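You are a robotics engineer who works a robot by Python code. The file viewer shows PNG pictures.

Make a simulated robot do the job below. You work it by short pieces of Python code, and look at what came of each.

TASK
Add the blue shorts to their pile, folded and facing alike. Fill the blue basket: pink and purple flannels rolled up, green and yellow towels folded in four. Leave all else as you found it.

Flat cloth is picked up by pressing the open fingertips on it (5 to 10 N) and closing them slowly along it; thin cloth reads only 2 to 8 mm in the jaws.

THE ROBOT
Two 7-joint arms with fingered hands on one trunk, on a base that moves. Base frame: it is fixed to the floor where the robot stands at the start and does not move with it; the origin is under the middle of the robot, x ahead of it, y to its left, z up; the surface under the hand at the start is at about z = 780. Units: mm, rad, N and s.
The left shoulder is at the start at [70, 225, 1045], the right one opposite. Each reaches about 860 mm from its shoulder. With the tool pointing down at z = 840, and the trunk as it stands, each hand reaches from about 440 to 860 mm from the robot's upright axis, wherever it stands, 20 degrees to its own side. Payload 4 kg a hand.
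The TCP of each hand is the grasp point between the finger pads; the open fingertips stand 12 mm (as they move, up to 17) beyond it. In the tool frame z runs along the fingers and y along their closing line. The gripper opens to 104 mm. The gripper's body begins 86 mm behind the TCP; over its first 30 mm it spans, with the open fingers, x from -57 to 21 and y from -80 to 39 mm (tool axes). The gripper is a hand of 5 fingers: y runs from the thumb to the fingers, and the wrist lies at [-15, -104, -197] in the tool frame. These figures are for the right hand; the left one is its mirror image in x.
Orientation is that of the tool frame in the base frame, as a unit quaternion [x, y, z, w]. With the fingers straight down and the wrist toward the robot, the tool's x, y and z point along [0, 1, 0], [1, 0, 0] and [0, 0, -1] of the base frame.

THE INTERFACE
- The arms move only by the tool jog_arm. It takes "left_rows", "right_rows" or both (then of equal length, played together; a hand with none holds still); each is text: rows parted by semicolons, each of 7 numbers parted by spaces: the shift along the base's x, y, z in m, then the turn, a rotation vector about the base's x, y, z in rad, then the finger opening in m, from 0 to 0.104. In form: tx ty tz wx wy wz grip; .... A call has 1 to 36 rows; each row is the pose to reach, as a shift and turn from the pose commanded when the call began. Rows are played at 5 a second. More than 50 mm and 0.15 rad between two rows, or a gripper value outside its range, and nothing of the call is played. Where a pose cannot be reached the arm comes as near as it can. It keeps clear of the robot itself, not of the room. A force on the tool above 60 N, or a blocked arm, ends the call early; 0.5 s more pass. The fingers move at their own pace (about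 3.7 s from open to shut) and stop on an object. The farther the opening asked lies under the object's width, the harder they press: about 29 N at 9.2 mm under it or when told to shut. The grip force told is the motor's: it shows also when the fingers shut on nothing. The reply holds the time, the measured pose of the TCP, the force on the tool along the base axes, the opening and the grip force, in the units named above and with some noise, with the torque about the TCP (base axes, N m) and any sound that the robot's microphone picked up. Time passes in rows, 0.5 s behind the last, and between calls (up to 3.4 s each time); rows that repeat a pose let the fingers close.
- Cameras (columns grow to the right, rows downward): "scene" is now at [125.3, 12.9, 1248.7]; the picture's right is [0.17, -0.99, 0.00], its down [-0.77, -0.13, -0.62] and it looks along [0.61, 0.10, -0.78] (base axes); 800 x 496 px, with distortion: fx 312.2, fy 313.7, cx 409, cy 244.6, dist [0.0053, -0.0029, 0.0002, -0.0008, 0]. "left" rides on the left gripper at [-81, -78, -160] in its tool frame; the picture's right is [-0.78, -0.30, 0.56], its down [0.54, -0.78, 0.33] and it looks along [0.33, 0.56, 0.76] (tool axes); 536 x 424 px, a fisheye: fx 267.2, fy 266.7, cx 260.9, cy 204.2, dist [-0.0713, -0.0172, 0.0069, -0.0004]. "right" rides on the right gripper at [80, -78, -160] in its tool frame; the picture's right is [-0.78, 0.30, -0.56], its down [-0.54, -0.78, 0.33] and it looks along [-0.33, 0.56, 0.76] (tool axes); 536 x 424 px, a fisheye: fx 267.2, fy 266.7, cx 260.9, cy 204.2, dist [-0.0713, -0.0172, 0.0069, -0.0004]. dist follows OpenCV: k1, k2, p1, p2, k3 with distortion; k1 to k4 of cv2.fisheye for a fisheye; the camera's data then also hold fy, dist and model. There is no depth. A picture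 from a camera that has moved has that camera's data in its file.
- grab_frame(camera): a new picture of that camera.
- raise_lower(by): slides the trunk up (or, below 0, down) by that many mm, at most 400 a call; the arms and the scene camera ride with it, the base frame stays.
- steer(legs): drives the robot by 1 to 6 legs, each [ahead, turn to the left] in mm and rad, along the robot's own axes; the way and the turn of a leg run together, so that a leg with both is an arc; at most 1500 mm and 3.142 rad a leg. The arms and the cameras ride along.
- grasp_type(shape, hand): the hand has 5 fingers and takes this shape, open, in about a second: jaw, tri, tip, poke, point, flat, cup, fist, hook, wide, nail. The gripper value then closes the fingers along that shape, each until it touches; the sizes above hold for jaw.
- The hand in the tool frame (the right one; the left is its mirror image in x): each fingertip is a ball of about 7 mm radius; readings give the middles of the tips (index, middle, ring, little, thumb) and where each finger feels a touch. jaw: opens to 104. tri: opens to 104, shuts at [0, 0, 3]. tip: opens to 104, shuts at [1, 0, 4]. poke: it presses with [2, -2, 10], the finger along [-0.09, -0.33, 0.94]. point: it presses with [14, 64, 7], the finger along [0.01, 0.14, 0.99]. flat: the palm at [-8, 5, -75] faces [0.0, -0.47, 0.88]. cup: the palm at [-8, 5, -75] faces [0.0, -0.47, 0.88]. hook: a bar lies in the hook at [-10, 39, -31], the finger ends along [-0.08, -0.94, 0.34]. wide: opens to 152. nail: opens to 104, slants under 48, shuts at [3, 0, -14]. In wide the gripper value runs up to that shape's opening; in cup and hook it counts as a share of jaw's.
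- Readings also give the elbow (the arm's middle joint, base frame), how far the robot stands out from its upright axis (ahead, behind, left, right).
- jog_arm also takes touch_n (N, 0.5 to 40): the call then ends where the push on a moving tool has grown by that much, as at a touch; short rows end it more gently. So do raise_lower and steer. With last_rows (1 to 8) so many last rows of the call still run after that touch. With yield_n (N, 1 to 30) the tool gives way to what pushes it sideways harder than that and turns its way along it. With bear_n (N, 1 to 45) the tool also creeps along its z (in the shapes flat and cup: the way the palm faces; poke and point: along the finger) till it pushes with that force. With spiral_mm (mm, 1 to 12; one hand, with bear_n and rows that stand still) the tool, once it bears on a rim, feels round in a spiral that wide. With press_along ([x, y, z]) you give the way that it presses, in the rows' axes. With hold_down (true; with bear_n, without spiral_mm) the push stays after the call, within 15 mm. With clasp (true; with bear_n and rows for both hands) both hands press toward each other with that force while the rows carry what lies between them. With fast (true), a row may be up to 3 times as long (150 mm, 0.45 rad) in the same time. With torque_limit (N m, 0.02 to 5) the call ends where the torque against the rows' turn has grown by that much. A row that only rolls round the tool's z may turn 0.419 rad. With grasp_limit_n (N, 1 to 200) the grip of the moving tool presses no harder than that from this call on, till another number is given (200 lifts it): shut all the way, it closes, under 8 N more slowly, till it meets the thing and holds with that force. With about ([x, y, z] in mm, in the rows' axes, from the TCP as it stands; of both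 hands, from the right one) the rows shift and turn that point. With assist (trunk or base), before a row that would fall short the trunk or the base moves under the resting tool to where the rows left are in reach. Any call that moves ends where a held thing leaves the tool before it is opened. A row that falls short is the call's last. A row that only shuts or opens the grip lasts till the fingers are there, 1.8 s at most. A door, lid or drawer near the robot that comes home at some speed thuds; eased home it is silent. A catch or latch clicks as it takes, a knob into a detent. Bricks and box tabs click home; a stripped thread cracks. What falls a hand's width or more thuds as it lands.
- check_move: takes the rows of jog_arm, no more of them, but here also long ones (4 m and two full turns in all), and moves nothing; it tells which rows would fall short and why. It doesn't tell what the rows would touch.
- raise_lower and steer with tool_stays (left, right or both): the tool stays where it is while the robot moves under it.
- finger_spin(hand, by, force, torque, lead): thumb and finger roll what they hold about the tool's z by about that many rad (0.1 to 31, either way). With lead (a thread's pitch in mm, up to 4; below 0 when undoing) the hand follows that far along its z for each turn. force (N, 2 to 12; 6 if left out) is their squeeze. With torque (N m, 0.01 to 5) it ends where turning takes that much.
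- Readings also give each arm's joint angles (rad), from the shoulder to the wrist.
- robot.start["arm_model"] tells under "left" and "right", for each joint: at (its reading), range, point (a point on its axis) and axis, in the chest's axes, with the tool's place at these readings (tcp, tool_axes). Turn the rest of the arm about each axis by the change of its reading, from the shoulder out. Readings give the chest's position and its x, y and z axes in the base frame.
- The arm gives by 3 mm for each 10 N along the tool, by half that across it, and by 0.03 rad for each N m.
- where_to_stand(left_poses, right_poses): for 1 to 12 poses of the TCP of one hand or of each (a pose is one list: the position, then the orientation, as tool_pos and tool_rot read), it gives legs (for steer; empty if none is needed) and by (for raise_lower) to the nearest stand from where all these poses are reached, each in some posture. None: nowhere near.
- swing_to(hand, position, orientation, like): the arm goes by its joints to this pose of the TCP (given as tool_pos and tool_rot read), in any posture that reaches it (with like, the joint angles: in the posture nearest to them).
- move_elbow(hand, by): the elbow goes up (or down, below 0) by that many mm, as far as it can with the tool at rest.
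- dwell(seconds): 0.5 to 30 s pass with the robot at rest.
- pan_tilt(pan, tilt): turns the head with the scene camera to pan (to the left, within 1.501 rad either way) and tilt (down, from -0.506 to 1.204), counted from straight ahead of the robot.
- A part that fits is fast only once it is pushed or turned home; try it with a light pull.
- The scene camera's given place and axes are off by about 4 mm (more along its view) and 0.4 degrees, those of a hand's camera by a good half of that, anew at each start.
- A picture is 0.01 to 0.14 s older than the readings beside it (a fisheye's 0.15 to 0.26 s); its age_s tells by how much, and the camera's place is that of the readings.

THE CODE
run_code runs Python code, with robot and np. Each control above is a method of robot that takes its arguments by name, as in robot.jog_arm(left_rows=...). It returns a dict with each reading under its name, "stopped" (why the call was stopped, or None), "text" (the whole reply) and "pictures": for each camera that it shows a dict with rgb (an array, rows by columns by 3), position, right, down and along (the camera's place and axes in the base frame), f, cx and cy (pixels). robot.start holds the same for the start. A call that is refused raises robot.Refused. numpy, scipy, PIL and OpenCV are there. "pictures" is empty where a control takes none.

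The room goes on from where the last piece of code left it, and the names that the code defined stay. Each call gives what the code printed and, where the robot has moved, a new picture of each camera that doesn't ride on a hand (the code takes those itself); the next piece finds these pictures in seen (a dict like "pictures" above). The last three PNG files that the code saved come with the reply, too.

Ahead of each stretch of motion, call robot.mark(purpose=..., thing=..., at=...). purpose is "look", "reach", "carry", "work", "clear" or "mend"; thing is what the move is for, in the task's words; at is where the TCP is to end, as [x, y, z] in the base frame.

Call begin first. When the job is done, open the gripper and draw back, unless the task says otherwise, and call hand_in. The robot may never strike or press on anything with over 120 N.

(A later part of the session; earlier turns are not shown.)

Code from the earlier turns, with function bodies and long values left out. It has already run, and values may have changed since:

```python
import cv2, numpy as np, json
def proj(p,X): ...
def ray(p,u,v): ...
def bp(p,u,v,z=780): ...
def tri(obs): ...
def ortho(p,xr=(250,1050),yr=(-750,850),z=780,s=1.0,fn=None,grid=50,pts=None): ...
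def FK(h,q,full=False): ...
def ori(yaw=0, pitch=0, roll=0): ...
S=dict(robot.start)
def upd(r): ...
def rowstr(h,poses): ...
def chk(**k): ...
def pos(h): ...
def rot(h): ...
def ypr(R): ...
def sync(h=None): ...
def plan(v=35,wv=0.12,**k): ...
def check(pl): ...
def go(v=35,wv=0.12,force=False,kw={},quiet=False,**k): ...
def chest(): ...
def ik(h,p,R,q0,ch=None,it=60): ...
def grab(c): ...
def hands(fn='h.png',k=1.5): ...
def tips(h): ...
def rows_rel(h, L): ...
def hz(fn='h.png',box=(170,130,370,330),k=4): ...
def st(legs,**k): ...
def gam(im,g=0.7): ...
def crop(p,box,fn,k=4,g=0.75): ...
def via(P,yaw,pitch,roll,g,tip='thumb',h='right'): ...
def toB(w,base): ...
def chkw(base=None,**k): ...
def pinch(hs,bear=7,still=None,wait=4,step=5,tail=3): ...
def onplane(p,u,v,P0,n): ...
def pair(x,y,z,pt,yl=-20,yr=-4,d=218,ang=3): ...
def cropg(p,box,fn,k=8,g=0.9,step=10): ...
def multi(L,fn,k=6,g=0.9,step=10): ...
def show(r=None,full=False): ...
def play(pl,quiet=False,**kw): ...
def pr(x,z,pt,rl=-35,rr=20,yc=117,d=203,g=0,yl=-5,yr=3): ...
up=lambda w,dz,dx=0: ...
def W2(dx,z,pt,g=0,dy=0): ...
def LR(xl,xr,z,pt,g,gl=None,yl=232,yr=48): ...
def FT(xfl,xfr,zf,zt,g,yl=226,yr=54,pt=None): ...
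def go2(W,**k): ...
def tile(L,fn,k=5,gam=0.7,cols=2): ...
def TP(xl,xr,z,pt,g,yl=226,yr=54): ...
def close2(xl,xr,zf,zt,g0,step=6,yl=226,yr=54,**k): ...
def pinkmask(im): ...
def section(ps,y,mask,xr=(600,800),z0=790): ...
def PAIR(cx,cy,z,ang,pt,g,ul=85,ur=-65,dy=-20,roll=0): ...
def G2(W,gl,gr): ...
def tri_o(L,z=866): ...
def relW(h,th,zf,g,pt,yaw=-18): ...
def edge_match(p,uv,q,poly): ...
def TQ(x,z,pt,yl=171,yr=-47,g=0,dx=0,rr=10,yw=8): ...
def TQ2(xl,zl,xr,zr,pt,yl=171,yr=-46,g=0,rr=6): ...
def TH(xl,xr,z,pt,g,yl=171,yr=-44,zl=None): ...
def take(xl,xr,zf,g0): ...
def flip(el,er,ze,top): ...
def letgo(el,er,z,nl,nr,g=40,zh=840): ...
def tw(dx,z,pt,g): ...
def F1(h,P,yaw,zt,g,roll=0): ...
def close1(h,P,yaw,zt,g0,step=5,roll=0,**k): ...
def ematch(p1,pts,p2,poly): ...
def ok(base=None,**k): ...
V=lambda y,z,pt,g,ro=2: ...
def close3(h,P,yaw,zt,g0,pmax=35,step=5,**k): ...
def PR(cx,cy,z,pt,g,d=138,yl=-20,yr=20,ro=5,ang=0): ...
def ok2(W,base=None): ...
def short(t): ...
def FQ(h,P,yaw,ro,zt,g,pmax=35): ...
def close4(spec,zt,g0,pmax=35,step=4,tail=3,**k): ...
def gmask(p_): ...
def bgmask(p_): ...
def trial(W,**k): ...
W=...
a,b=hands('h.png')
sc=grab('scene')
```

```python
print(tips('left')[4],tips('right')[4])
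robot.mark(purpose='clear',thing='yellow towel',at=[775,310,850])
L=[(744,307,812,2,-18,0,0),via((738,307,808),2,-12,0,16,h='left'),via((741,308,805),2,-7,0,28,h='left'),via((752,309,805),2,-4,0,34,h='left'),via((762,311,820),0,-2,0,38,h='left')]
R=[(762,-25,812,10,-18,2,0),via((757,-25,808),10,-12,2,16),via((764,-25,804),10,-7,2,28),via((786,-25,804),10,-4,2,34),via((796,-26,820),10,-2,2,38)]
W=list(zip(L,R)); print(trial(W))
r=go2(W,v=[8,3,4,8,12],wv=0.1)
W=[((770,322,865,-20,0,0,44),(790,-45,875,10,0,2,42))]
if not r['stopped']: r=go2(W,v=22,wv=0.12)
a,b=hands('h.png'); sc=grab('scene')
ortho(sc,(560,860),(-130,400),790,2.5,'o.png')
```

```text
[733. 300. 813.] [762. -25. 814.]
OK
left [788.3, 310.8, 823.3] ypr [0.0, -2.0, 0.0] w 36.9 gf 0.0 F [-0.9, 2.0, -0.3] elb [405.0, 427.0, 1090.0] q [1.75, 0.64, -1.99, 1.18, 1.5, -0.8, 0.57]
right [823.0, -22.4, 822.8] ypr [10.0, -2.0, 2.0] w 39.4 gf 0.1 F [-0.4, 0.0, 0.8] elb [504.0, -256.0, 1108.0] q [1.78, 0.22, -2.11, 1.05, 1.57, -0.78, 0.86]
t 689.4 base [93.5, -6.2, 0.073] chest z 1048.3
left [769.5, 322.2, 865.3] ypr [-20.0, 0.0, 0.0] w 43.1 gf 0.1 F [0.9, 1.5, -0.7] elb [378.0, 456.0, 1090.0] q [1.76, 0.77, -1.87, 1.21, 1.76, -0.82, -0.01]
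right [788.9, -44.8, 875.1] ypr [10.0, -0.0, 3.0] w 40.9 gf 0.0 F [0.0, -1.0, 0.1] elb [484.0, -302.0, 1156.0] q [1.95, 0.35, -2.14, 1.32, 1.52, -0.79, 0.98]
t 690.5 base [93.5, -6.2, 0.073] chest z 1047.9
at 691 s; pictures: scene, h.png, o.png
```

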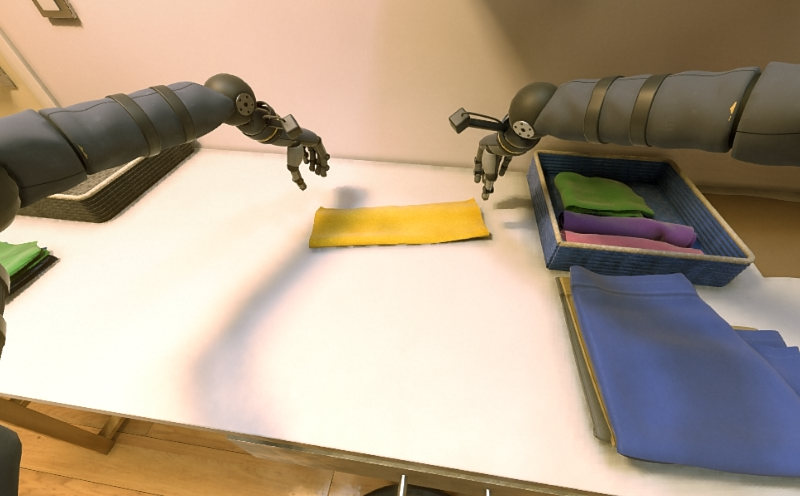

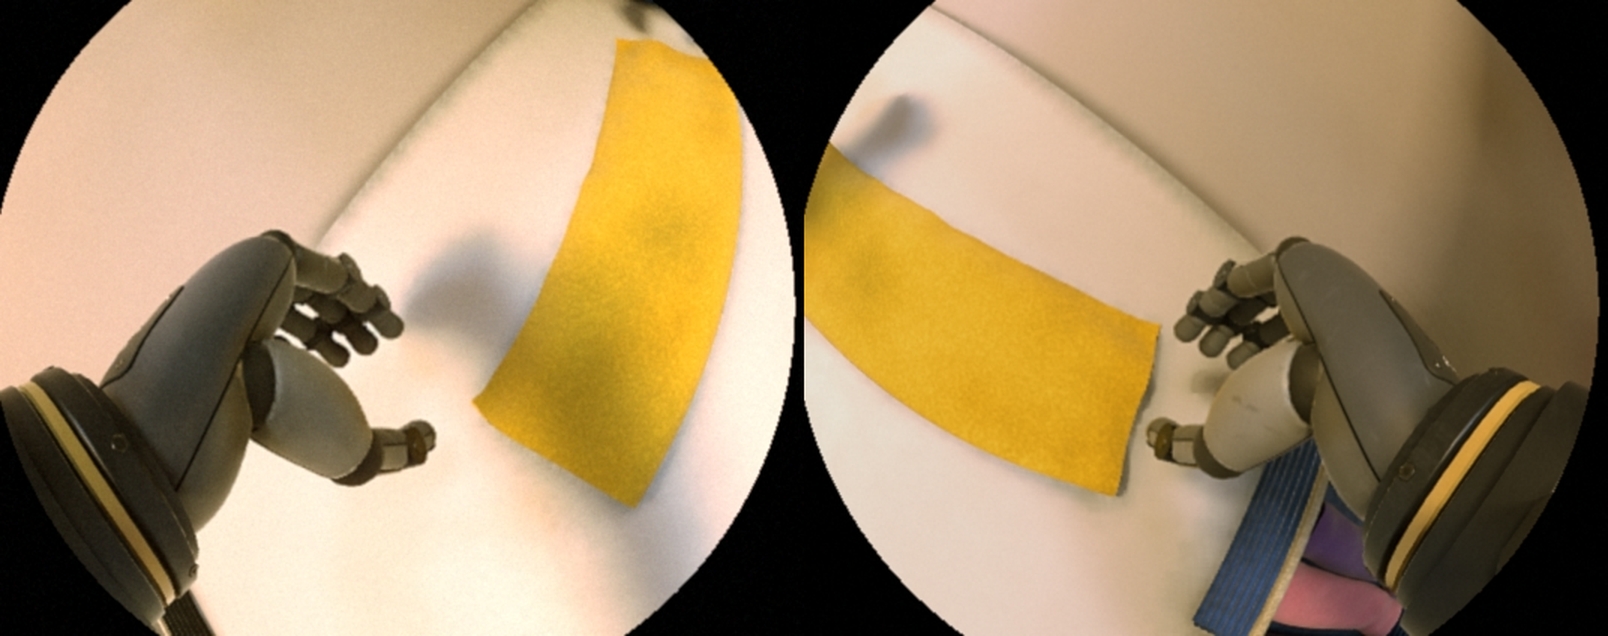

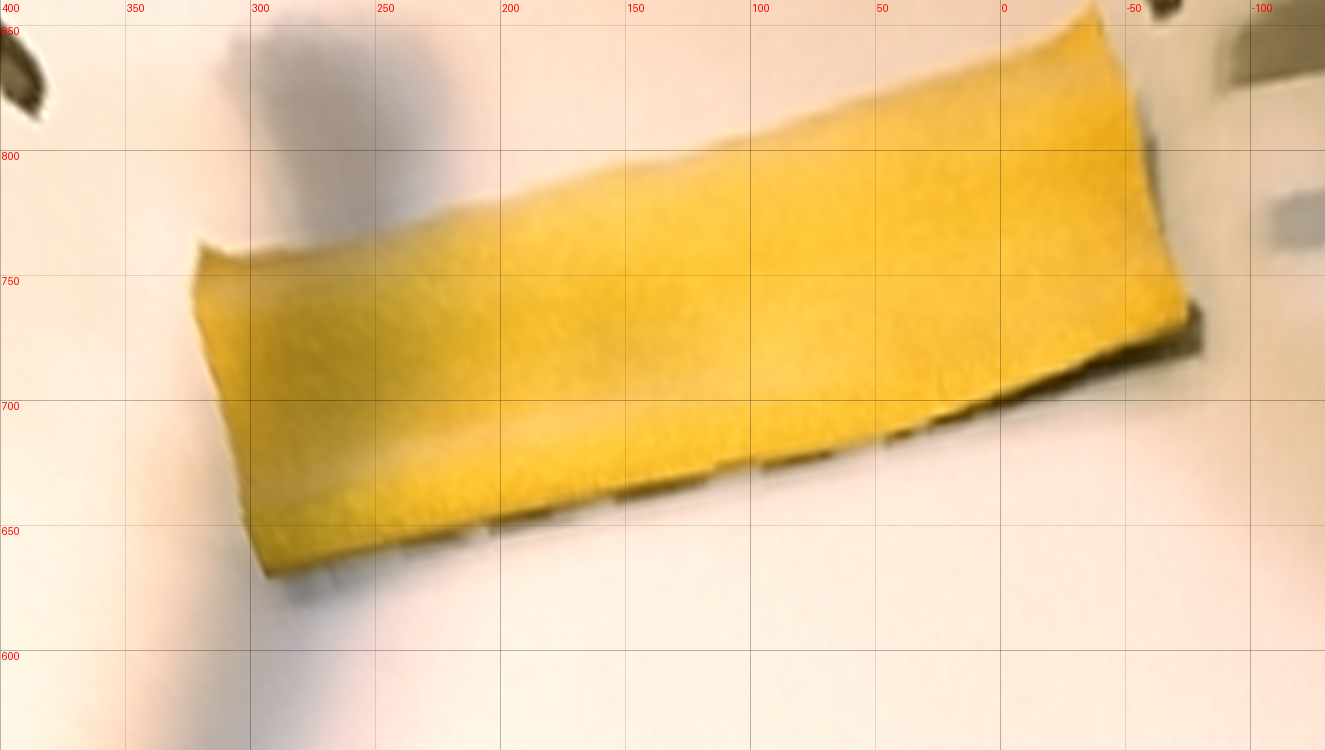

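```python
ortho(a,(580,900),(-110,360),790,3,'o.png')
ortho(b,(580,900),(-110,360),790,3,'o2.png')
multi([(a,(300,220,440,350)),(b,(160,190,260,345))],'c.png',7,0.8)
```

```text
at 691 s; pictures: o.png, o2.png, c.png
```

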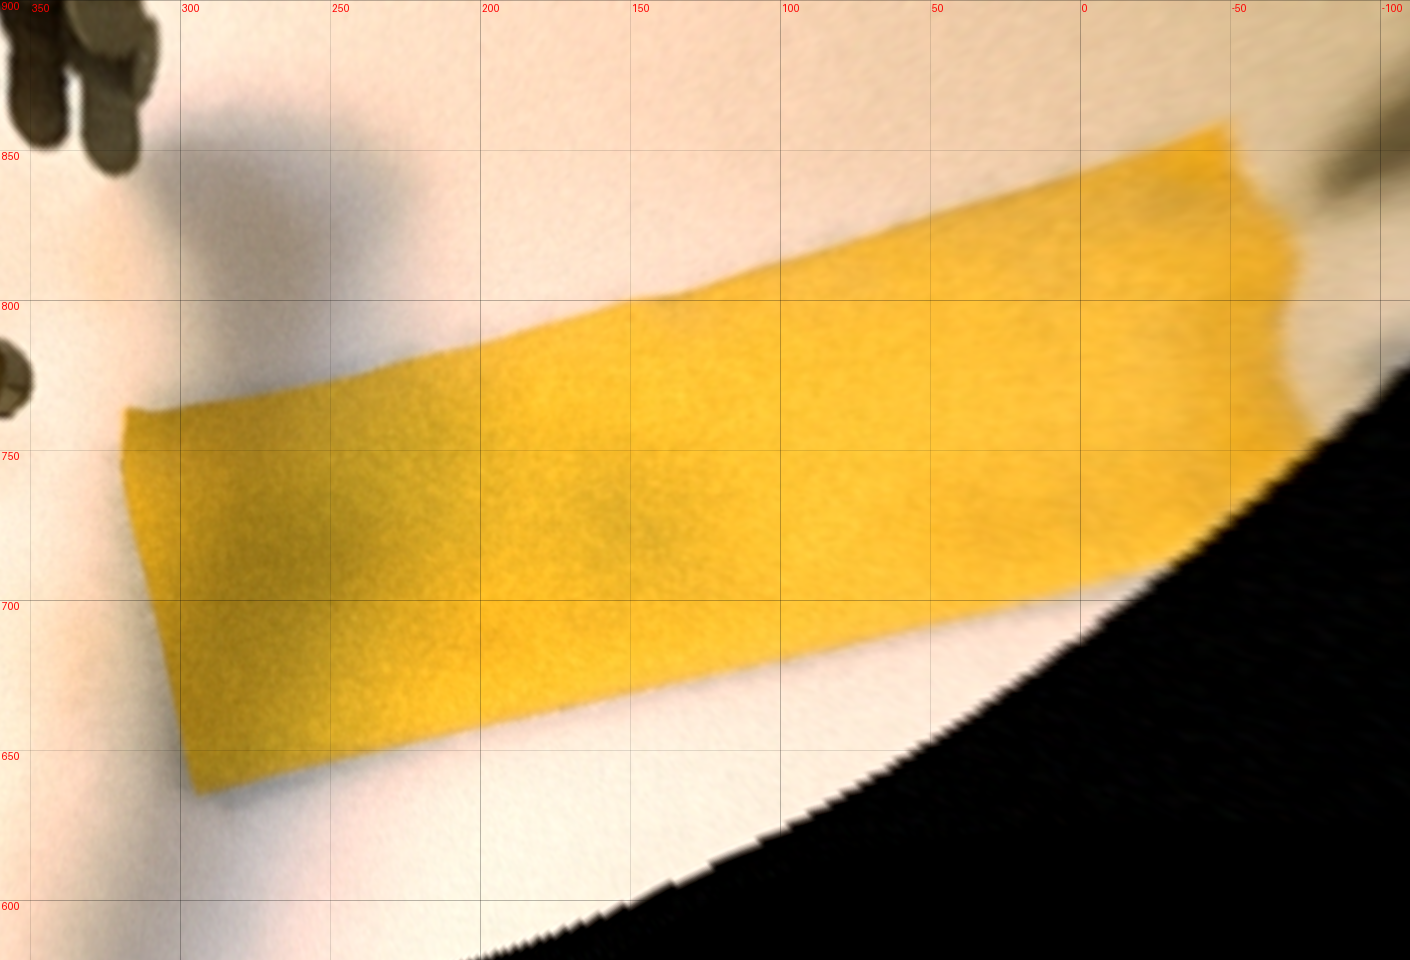

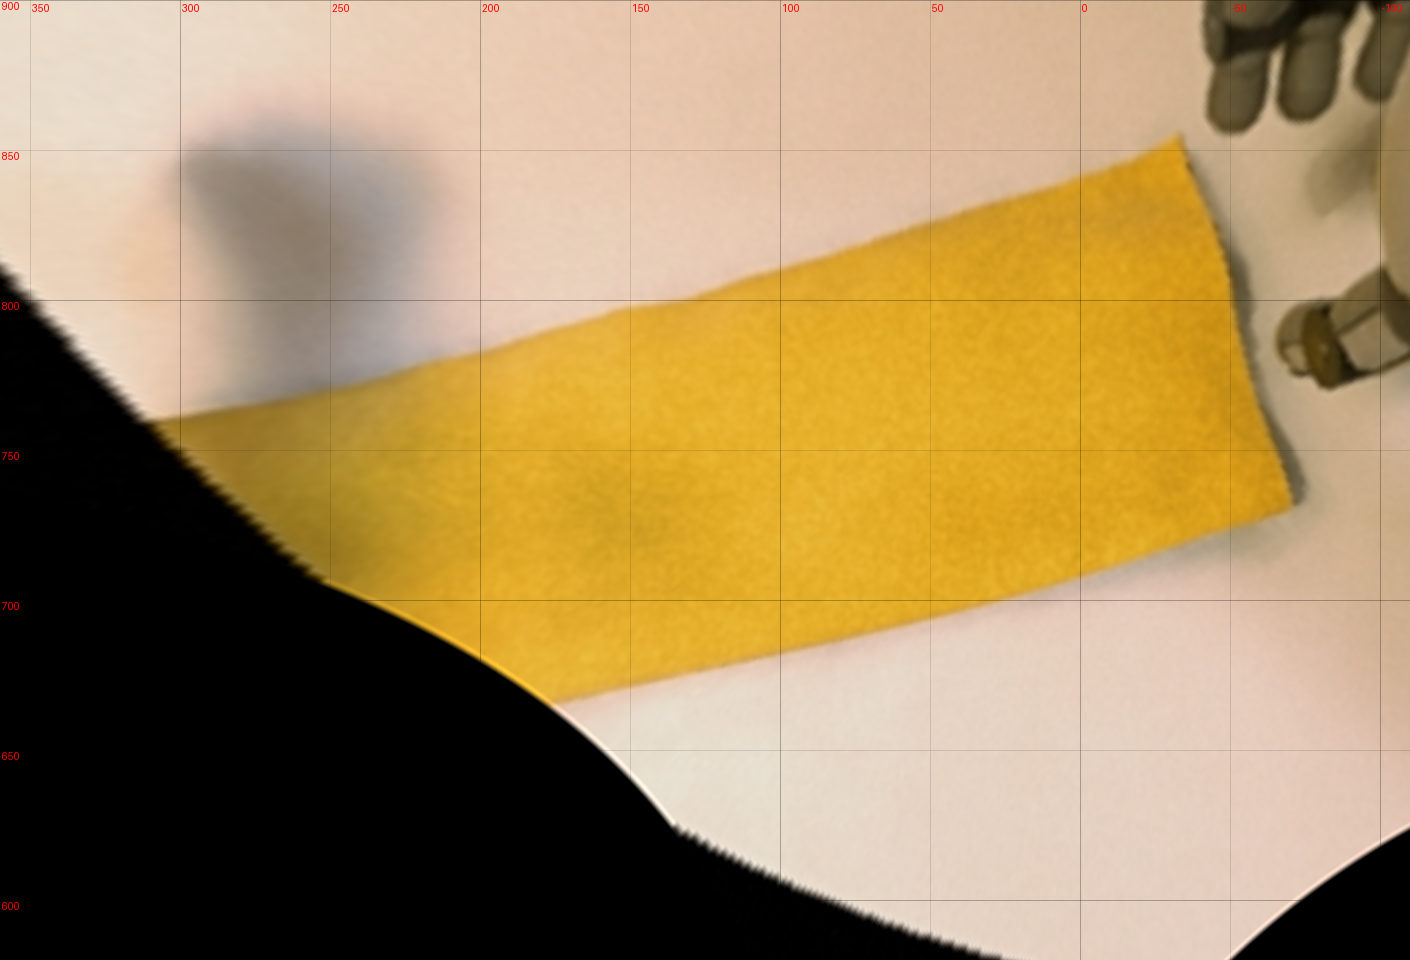

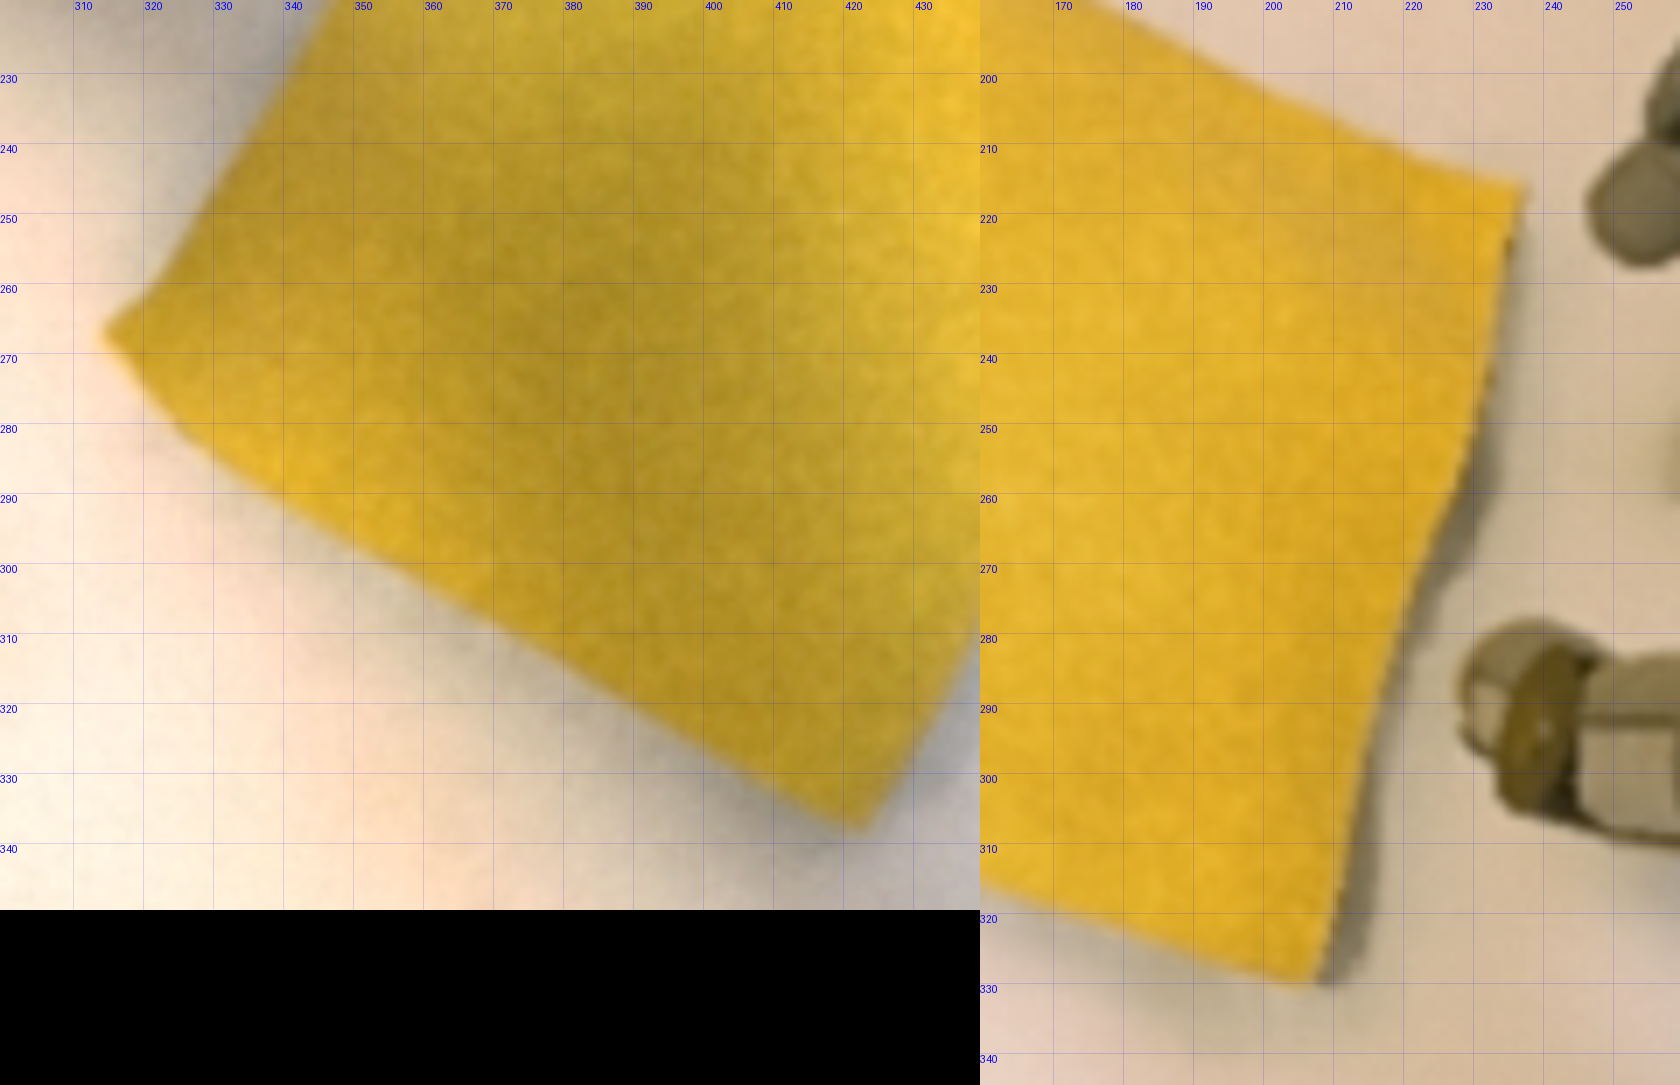

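```python
P=np.array((709,257,792.5)); w=F1('left',P,-79,785.5,52); print(np.round(w,1))
W=[((725,300,850,-55,3,0,52),(755,-125,915,8,0,3,46)),(up(w,22),(725,-175,930,5,0,3,50))]
print(trial(W))
robot.mark(purpose='reach',thing='yellow towel',at=list(np.round(w[:3])))
r=go2(W,v=24,wv=0.13)
a=grab('left'); 
T=tips('left'); print(T)
ortho(a,(600,820),(180,380),788,4,'o.png',pts=[t[:2] for t in T])
multi([(a,(150,100,450,400))],'c.png',3,0.8)
```

```text
[700.2 289.1 792.7 -79.    6.1   0.   52. ]
OK
left [700.9, 288.5, 813.8] ypr [-79.0, 6.0, -0.0] w 50.8 gf 0.1 F [1.1, 0.2, 1.1] elb [386.0, 451.0, 1023.0] q [1.47, 0.74, -1.54, 1.0, 2.27, -1.27, -1.34]
right [725.8, -174.7, 930.0] ypr [5.0, 0.0, 3.0] w 48.7 gf 0.0 F [0.5, -0.2, -0.4] elb [408.0, -425.0, 1181.0] q [2.18, 0.76, -2.18, 1.71, 1.46, -0.91, 1.0]
t 692.6 base [93.5, -6.2, 0.073] chest z 1047.9
[[700. 256. 813.]
 [718. 258. 813.]
 [734. 262. 817.]
 [749. 263. 829.]
 [694. 321. 807.]]
at 693 s; pictures: scene, o.png, c.png
```

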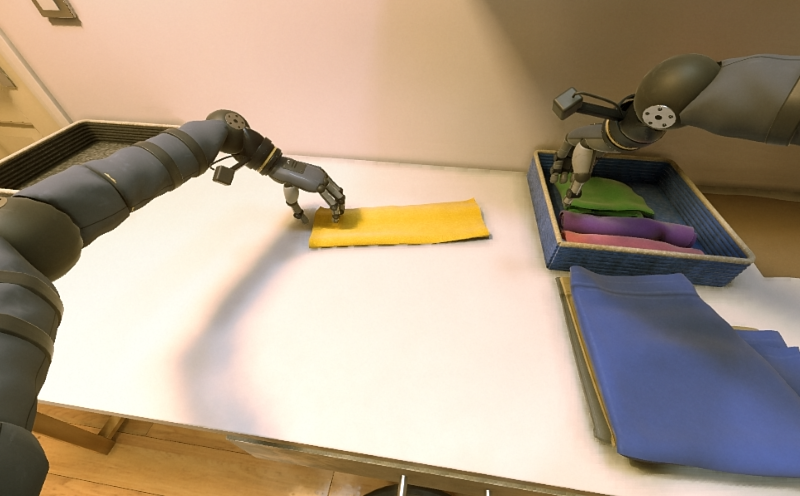

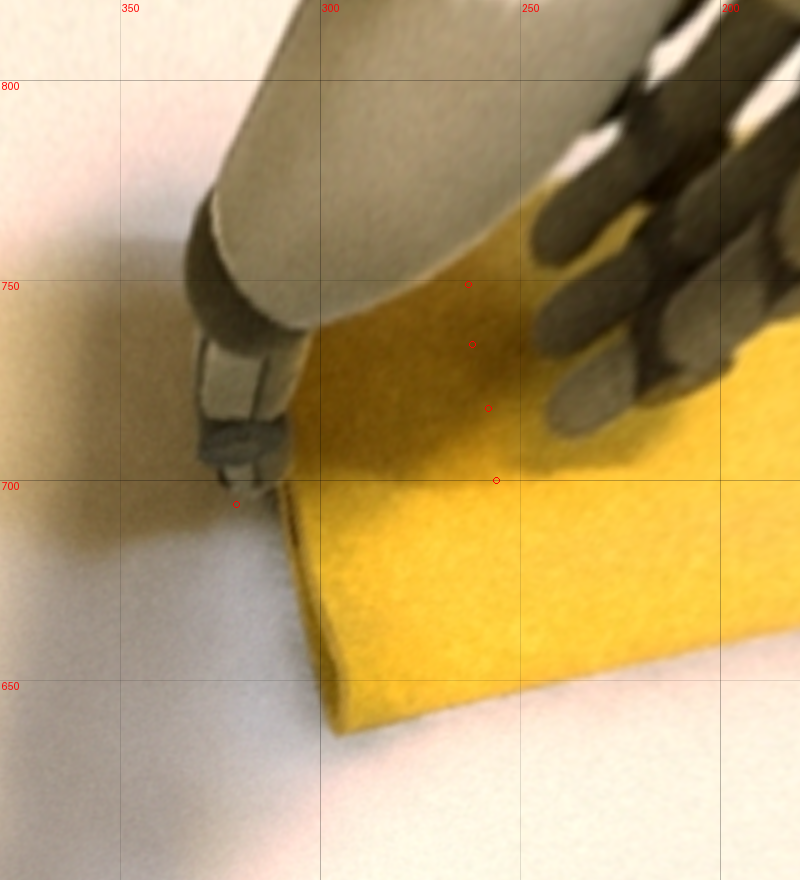

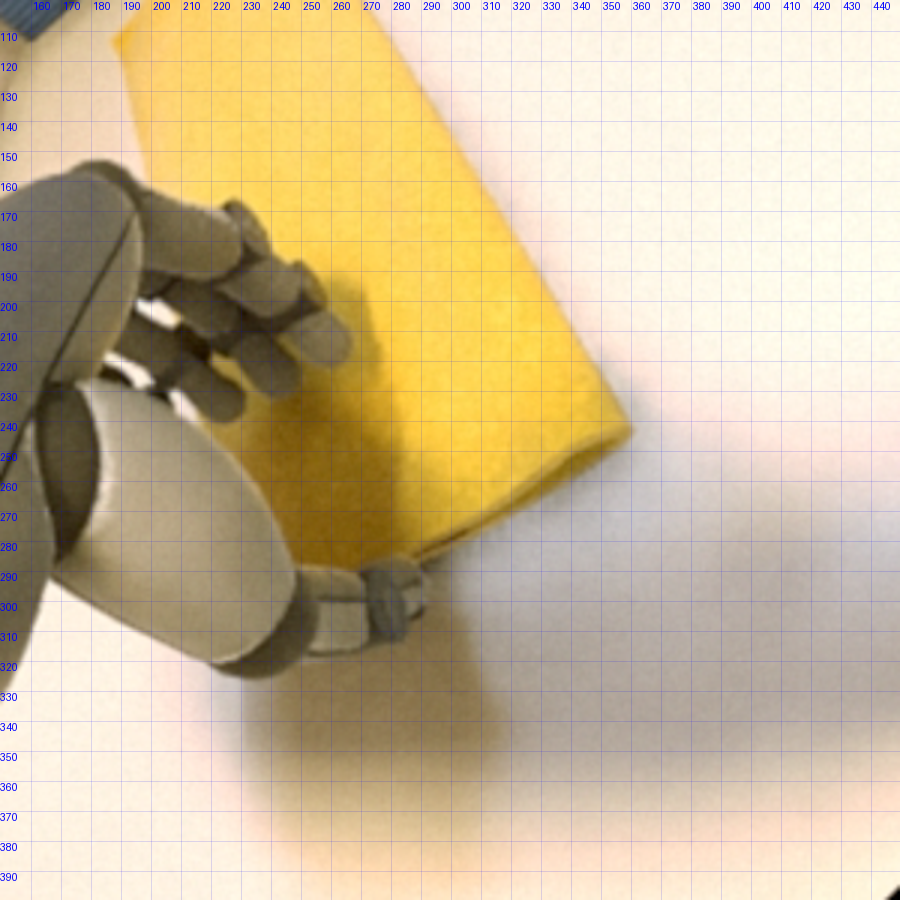

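```python
P=np.array((709,258,792.5)); w=F1('left',P,-79,785.5,52)
r=go(v=8,left=[w])
if not r['stopped']:
    r=close1('left',P,-79,785.5,52)
a=grab('left'); multi([(a,(170,140,400,340))],'c.png',5,0.8)
```

```text
> left_touch: [-, -, -, -, [-2.8, -37.6, 12.1]]
left [700.0, 290.3, 795.9] ypr [-79.0, 6.0, 0.0] w 51.1 gf 0.1 F [-0.4, 1.0, 4.9] elb [382.0, 453.0, 1014.0] q [1.43, 0.76, -1.54, 1.01, 2.26, -1.23, -1.36]
right [725.4, -175.0, 930.0] ypr [5.0, 0.0, 3.0] w 48.7 gf 0.0 F [0.9, -1.0, -0.1] elb [408.0, -425.0, 1181.0] q [2.18, 0.76, -2.18, 1.71, 1.46, -0.91, 1.0]
t 693.8 base [93.5, -6.2, 0.073] chest z 1048.0
left [704.8, 269.3, 794.7] ypr [-79.0, 19.0, 0.0] w 5.0 gf 28.5 F [0.5, 0.4, 5.6] elb [380.0, 450.0, 987.0] q [1.32, 0.74, -1.41, 0.95, 2.4, -1.24, -1.49]
right [724.9, -175.4, 930.2] ypr [5.0, 0.0, 3.0] w 48.7 gf 0.0 F [0.2, -1.5, 0.4] elb [408.0, -425.0, 1181.0] q [2.18, 0.76, -2.18, 1.71, 1.46, -0.91, 1.0]
t 697.0 base [93.5, -6.2, 0.073] chest z 1047.9
at 697 s; pictures: scene, c.png
```

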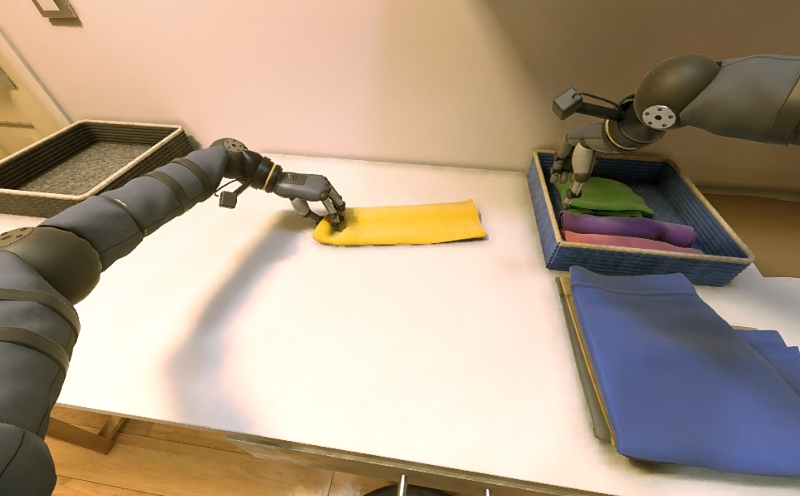

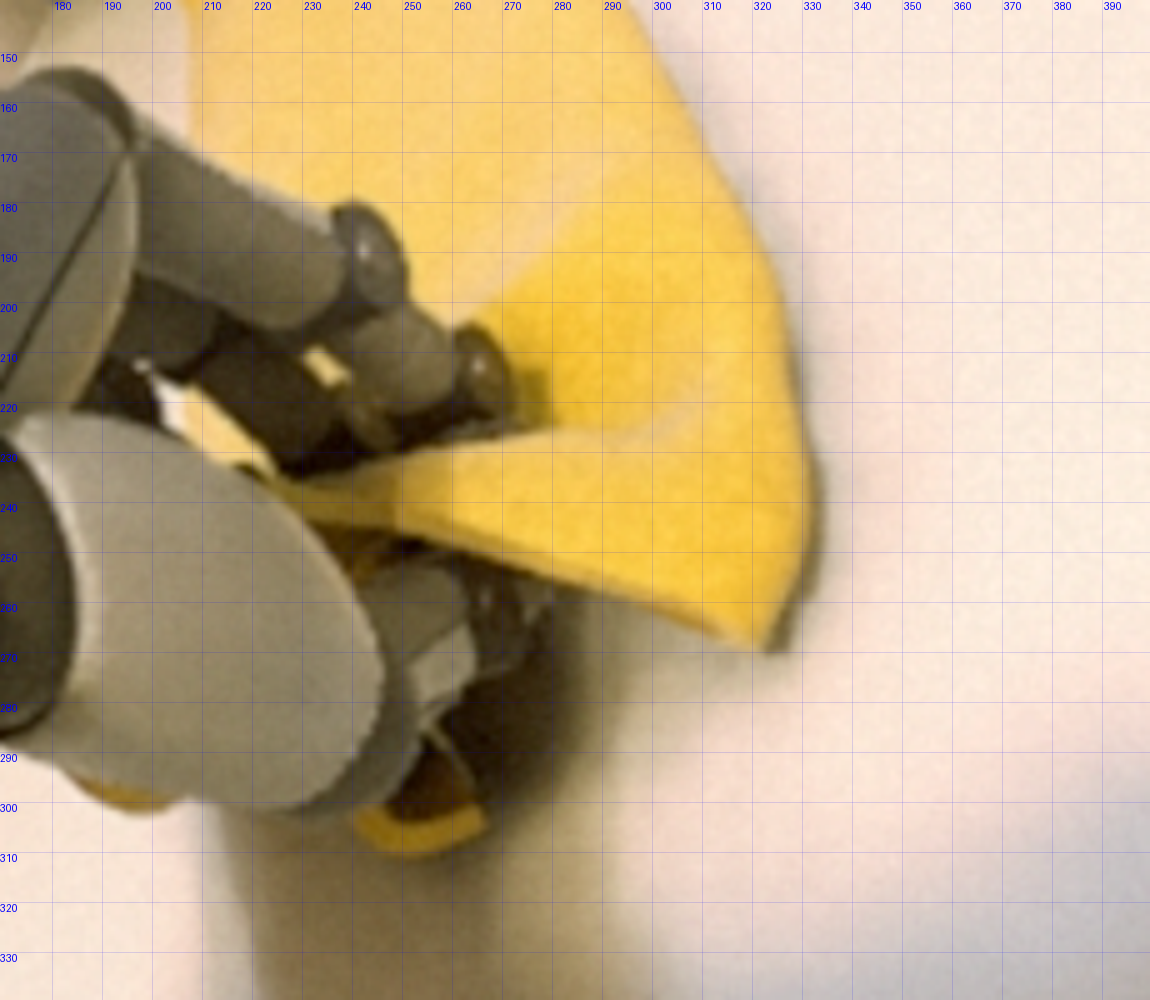

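```python
robot.mark(purpose='work',thing='yellow towel',at=[712,250,855])
r=go(v=14,left=[(705,268,815,-79,16,0,0),(712,248,855,-78,10,0,0)])
a,b=hands('h.png'); sc=grab('scene')
multi([(a,(170,140,400,380)),(b,(20,40,200,280))],'c.png',4,0.8)
multi([(sc,(285,170,505,270))],'c3.png',7)
```

```text
left [711.9, 247.8, 853.2] ypr [-78.0, 10.0, -1.0] w 3.1 gf 28.3 F [-1.1, 0.8, -0.1] elb [395.0, 442.0, 1032.0] q [1.51, 0.71, -1.51, 1.03, 2.28, -1.25, -1.24]
right [725.5, -175.0, 929.9] ypr [5.0, -0.0, 3.0] w 48.7 gf 0.0 F [-0.2, -1.0, -0.7] elb [408.0, -425.0, 1180.0] q [2.18, 0.76, -2.18, 1.71, 1.46, -0.92, 1.0]
t 698.5 base [93.5, -6.2, 0.073] chest z 1046.9
at 698 s; pictures: scene, h.png, c.png, c3.png
```

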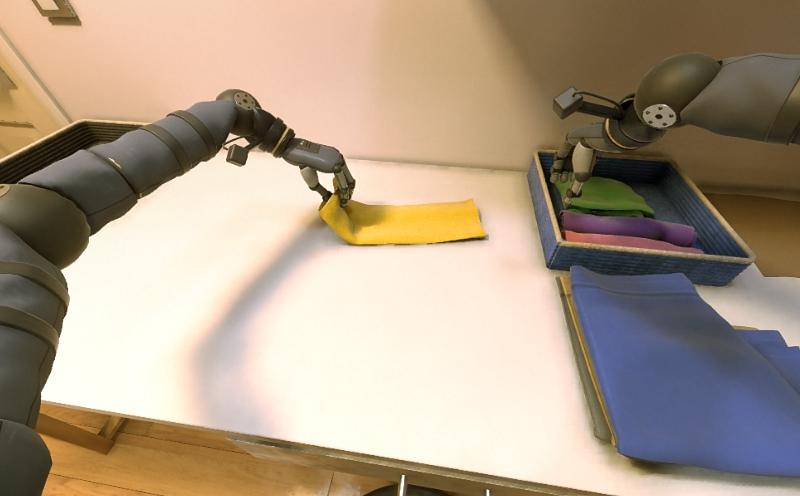

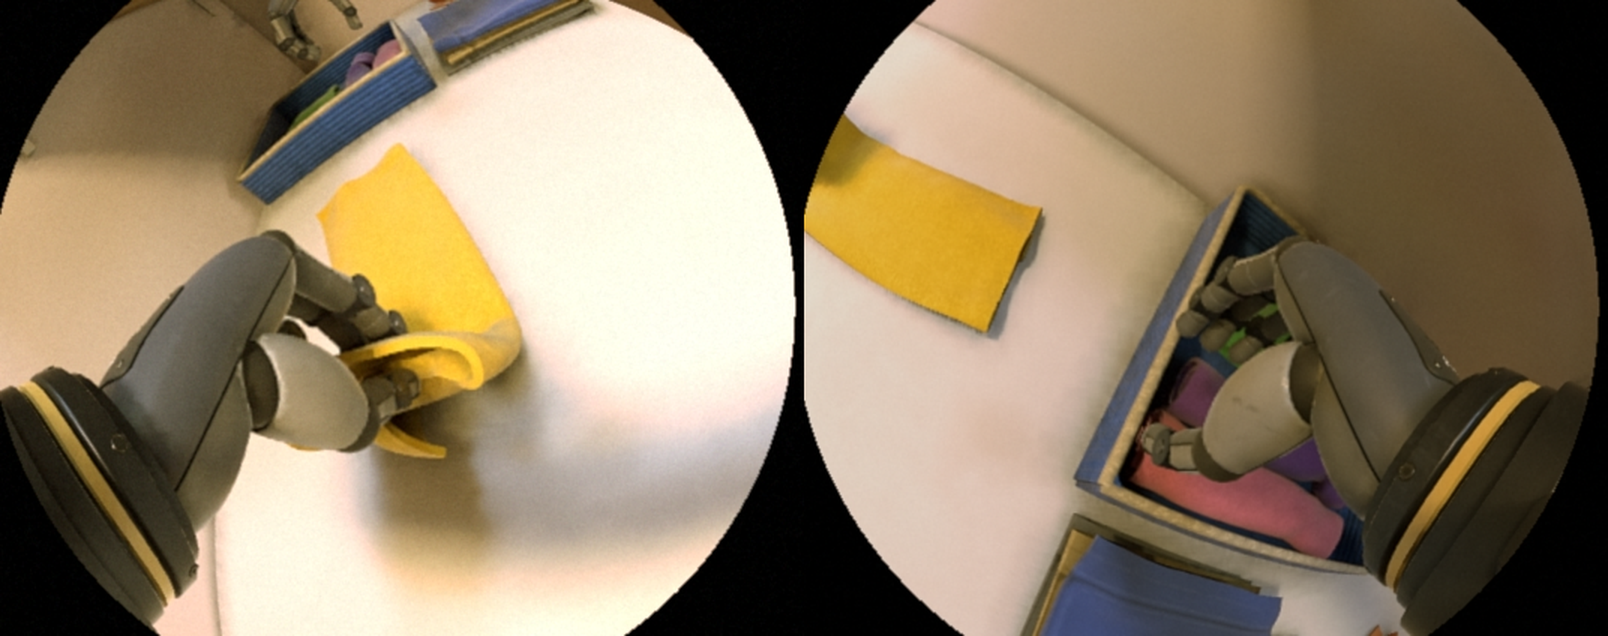

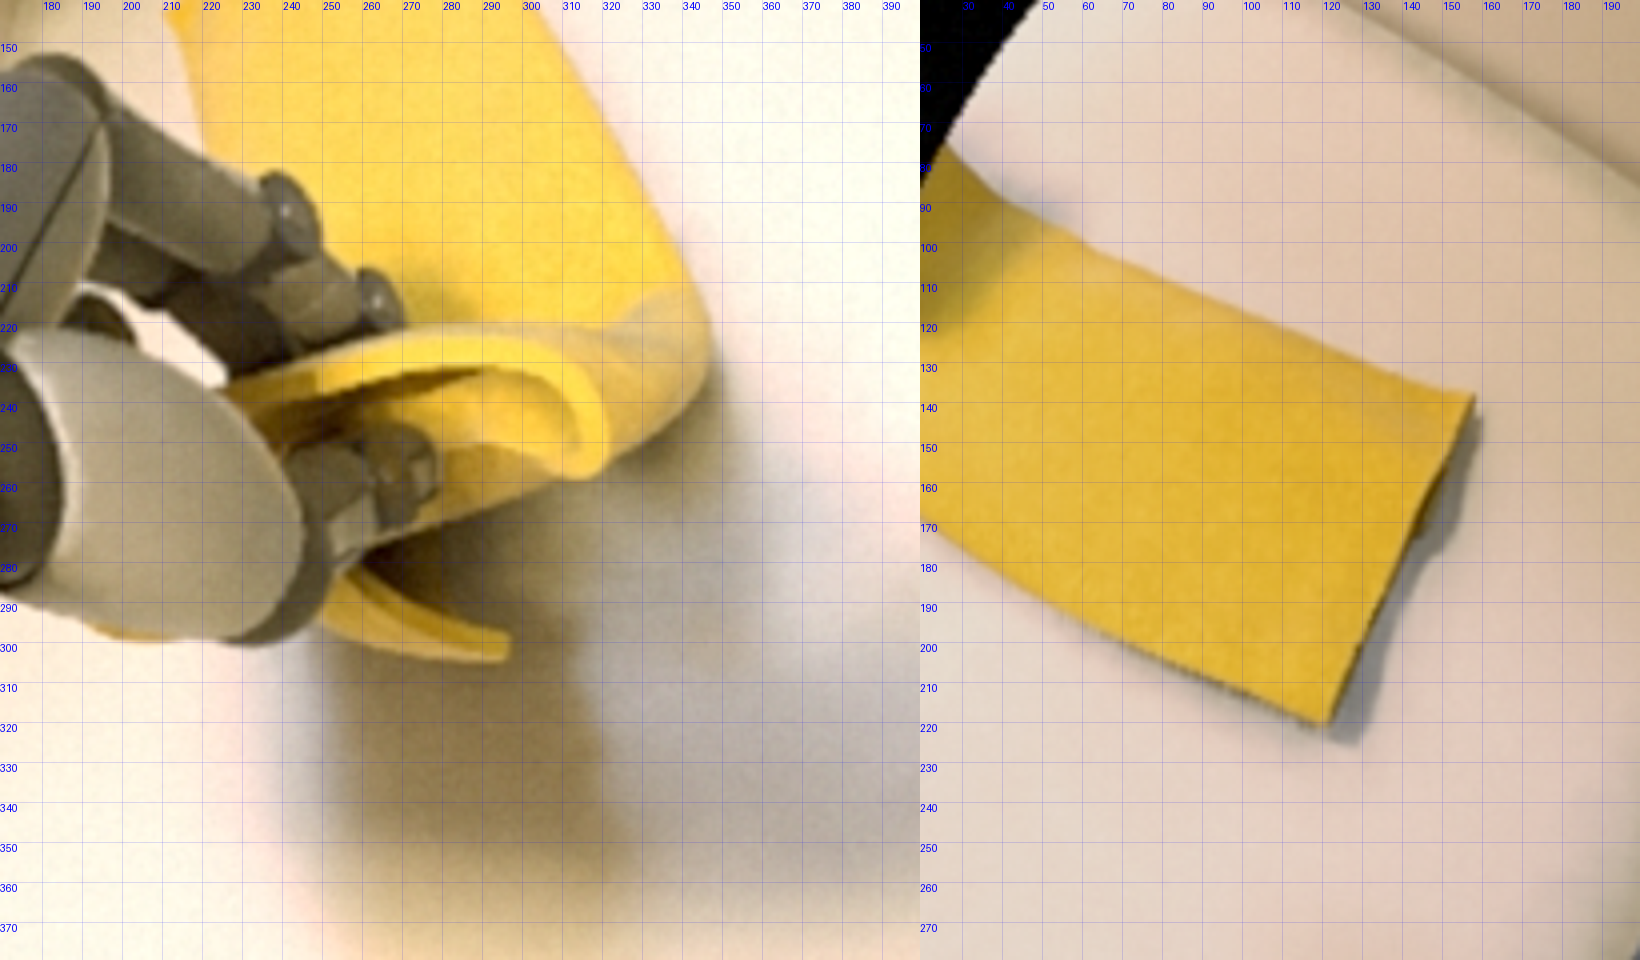

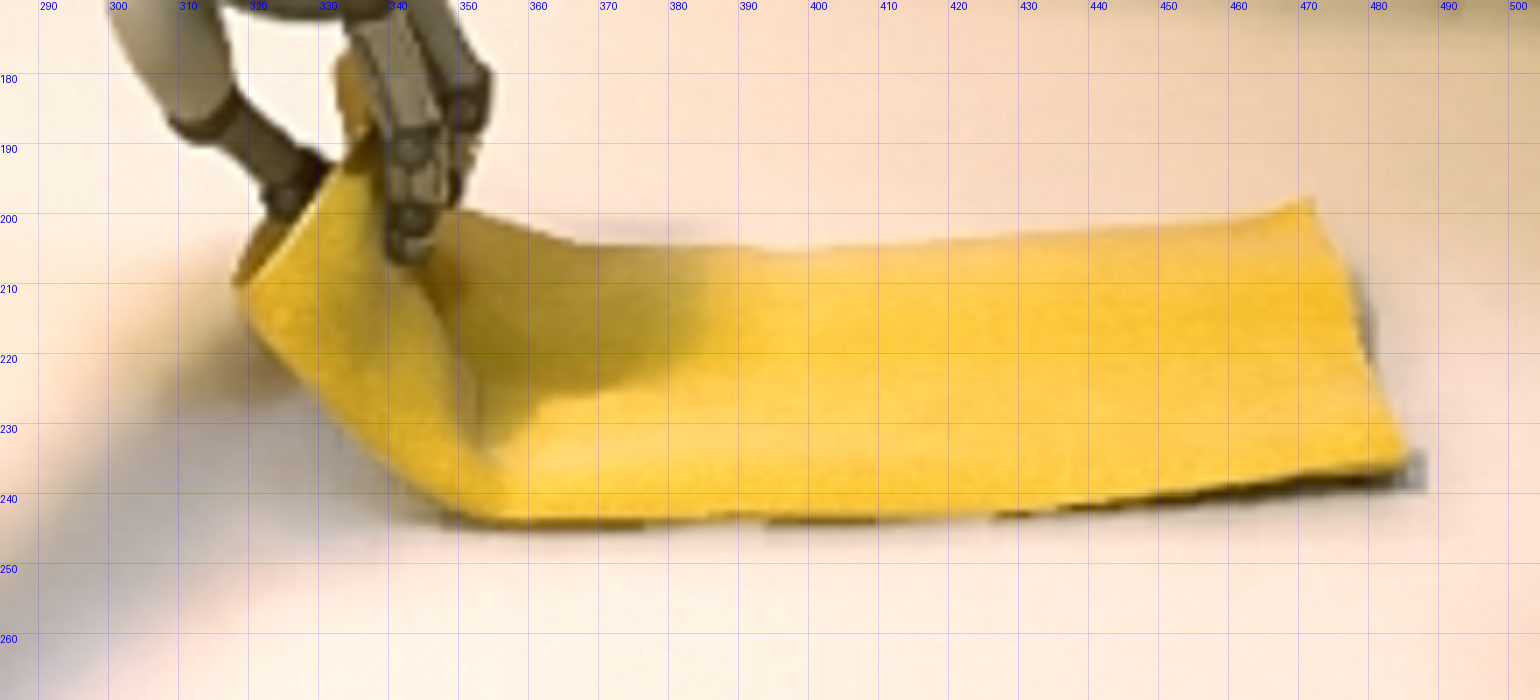

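```python
multi([(a,(215,205,335,315))],'c.png',11,0.6)
multi([(sc,(305,165,365,235))],'c3.png',14,0.6)
print(S.get('left_touch'))
print([bp(sc,*q,790).round() for q in [(471,199),(486,236),(400,244),(400,205)]],[bp(b,*q,790).round() for q in [(158,138),(121,221)]], tri([(sc,471,199),(b,158,138)]),tri([(sc,486,236),(b,121,221)]))
```

```text
[None, None, None, None, [-2.8, -37.6, 12.1]]
[array([849., -33., 790.]), array([726., -69., 790.]), array([670., 108., 790.]), array([797., 133., 790.])] [array([851., -28., 790.]), array([726., -62., 790.])] (array([847.1, -30.9, 793.4]), [[-0.6, -0.6], [0.3, 1.3]]) (array([723.2, -65.6, 794.1]), [[-1.3, -0.8], [1.3, 2.4]])
at 698 s; pictures: c.png, c3.png
```

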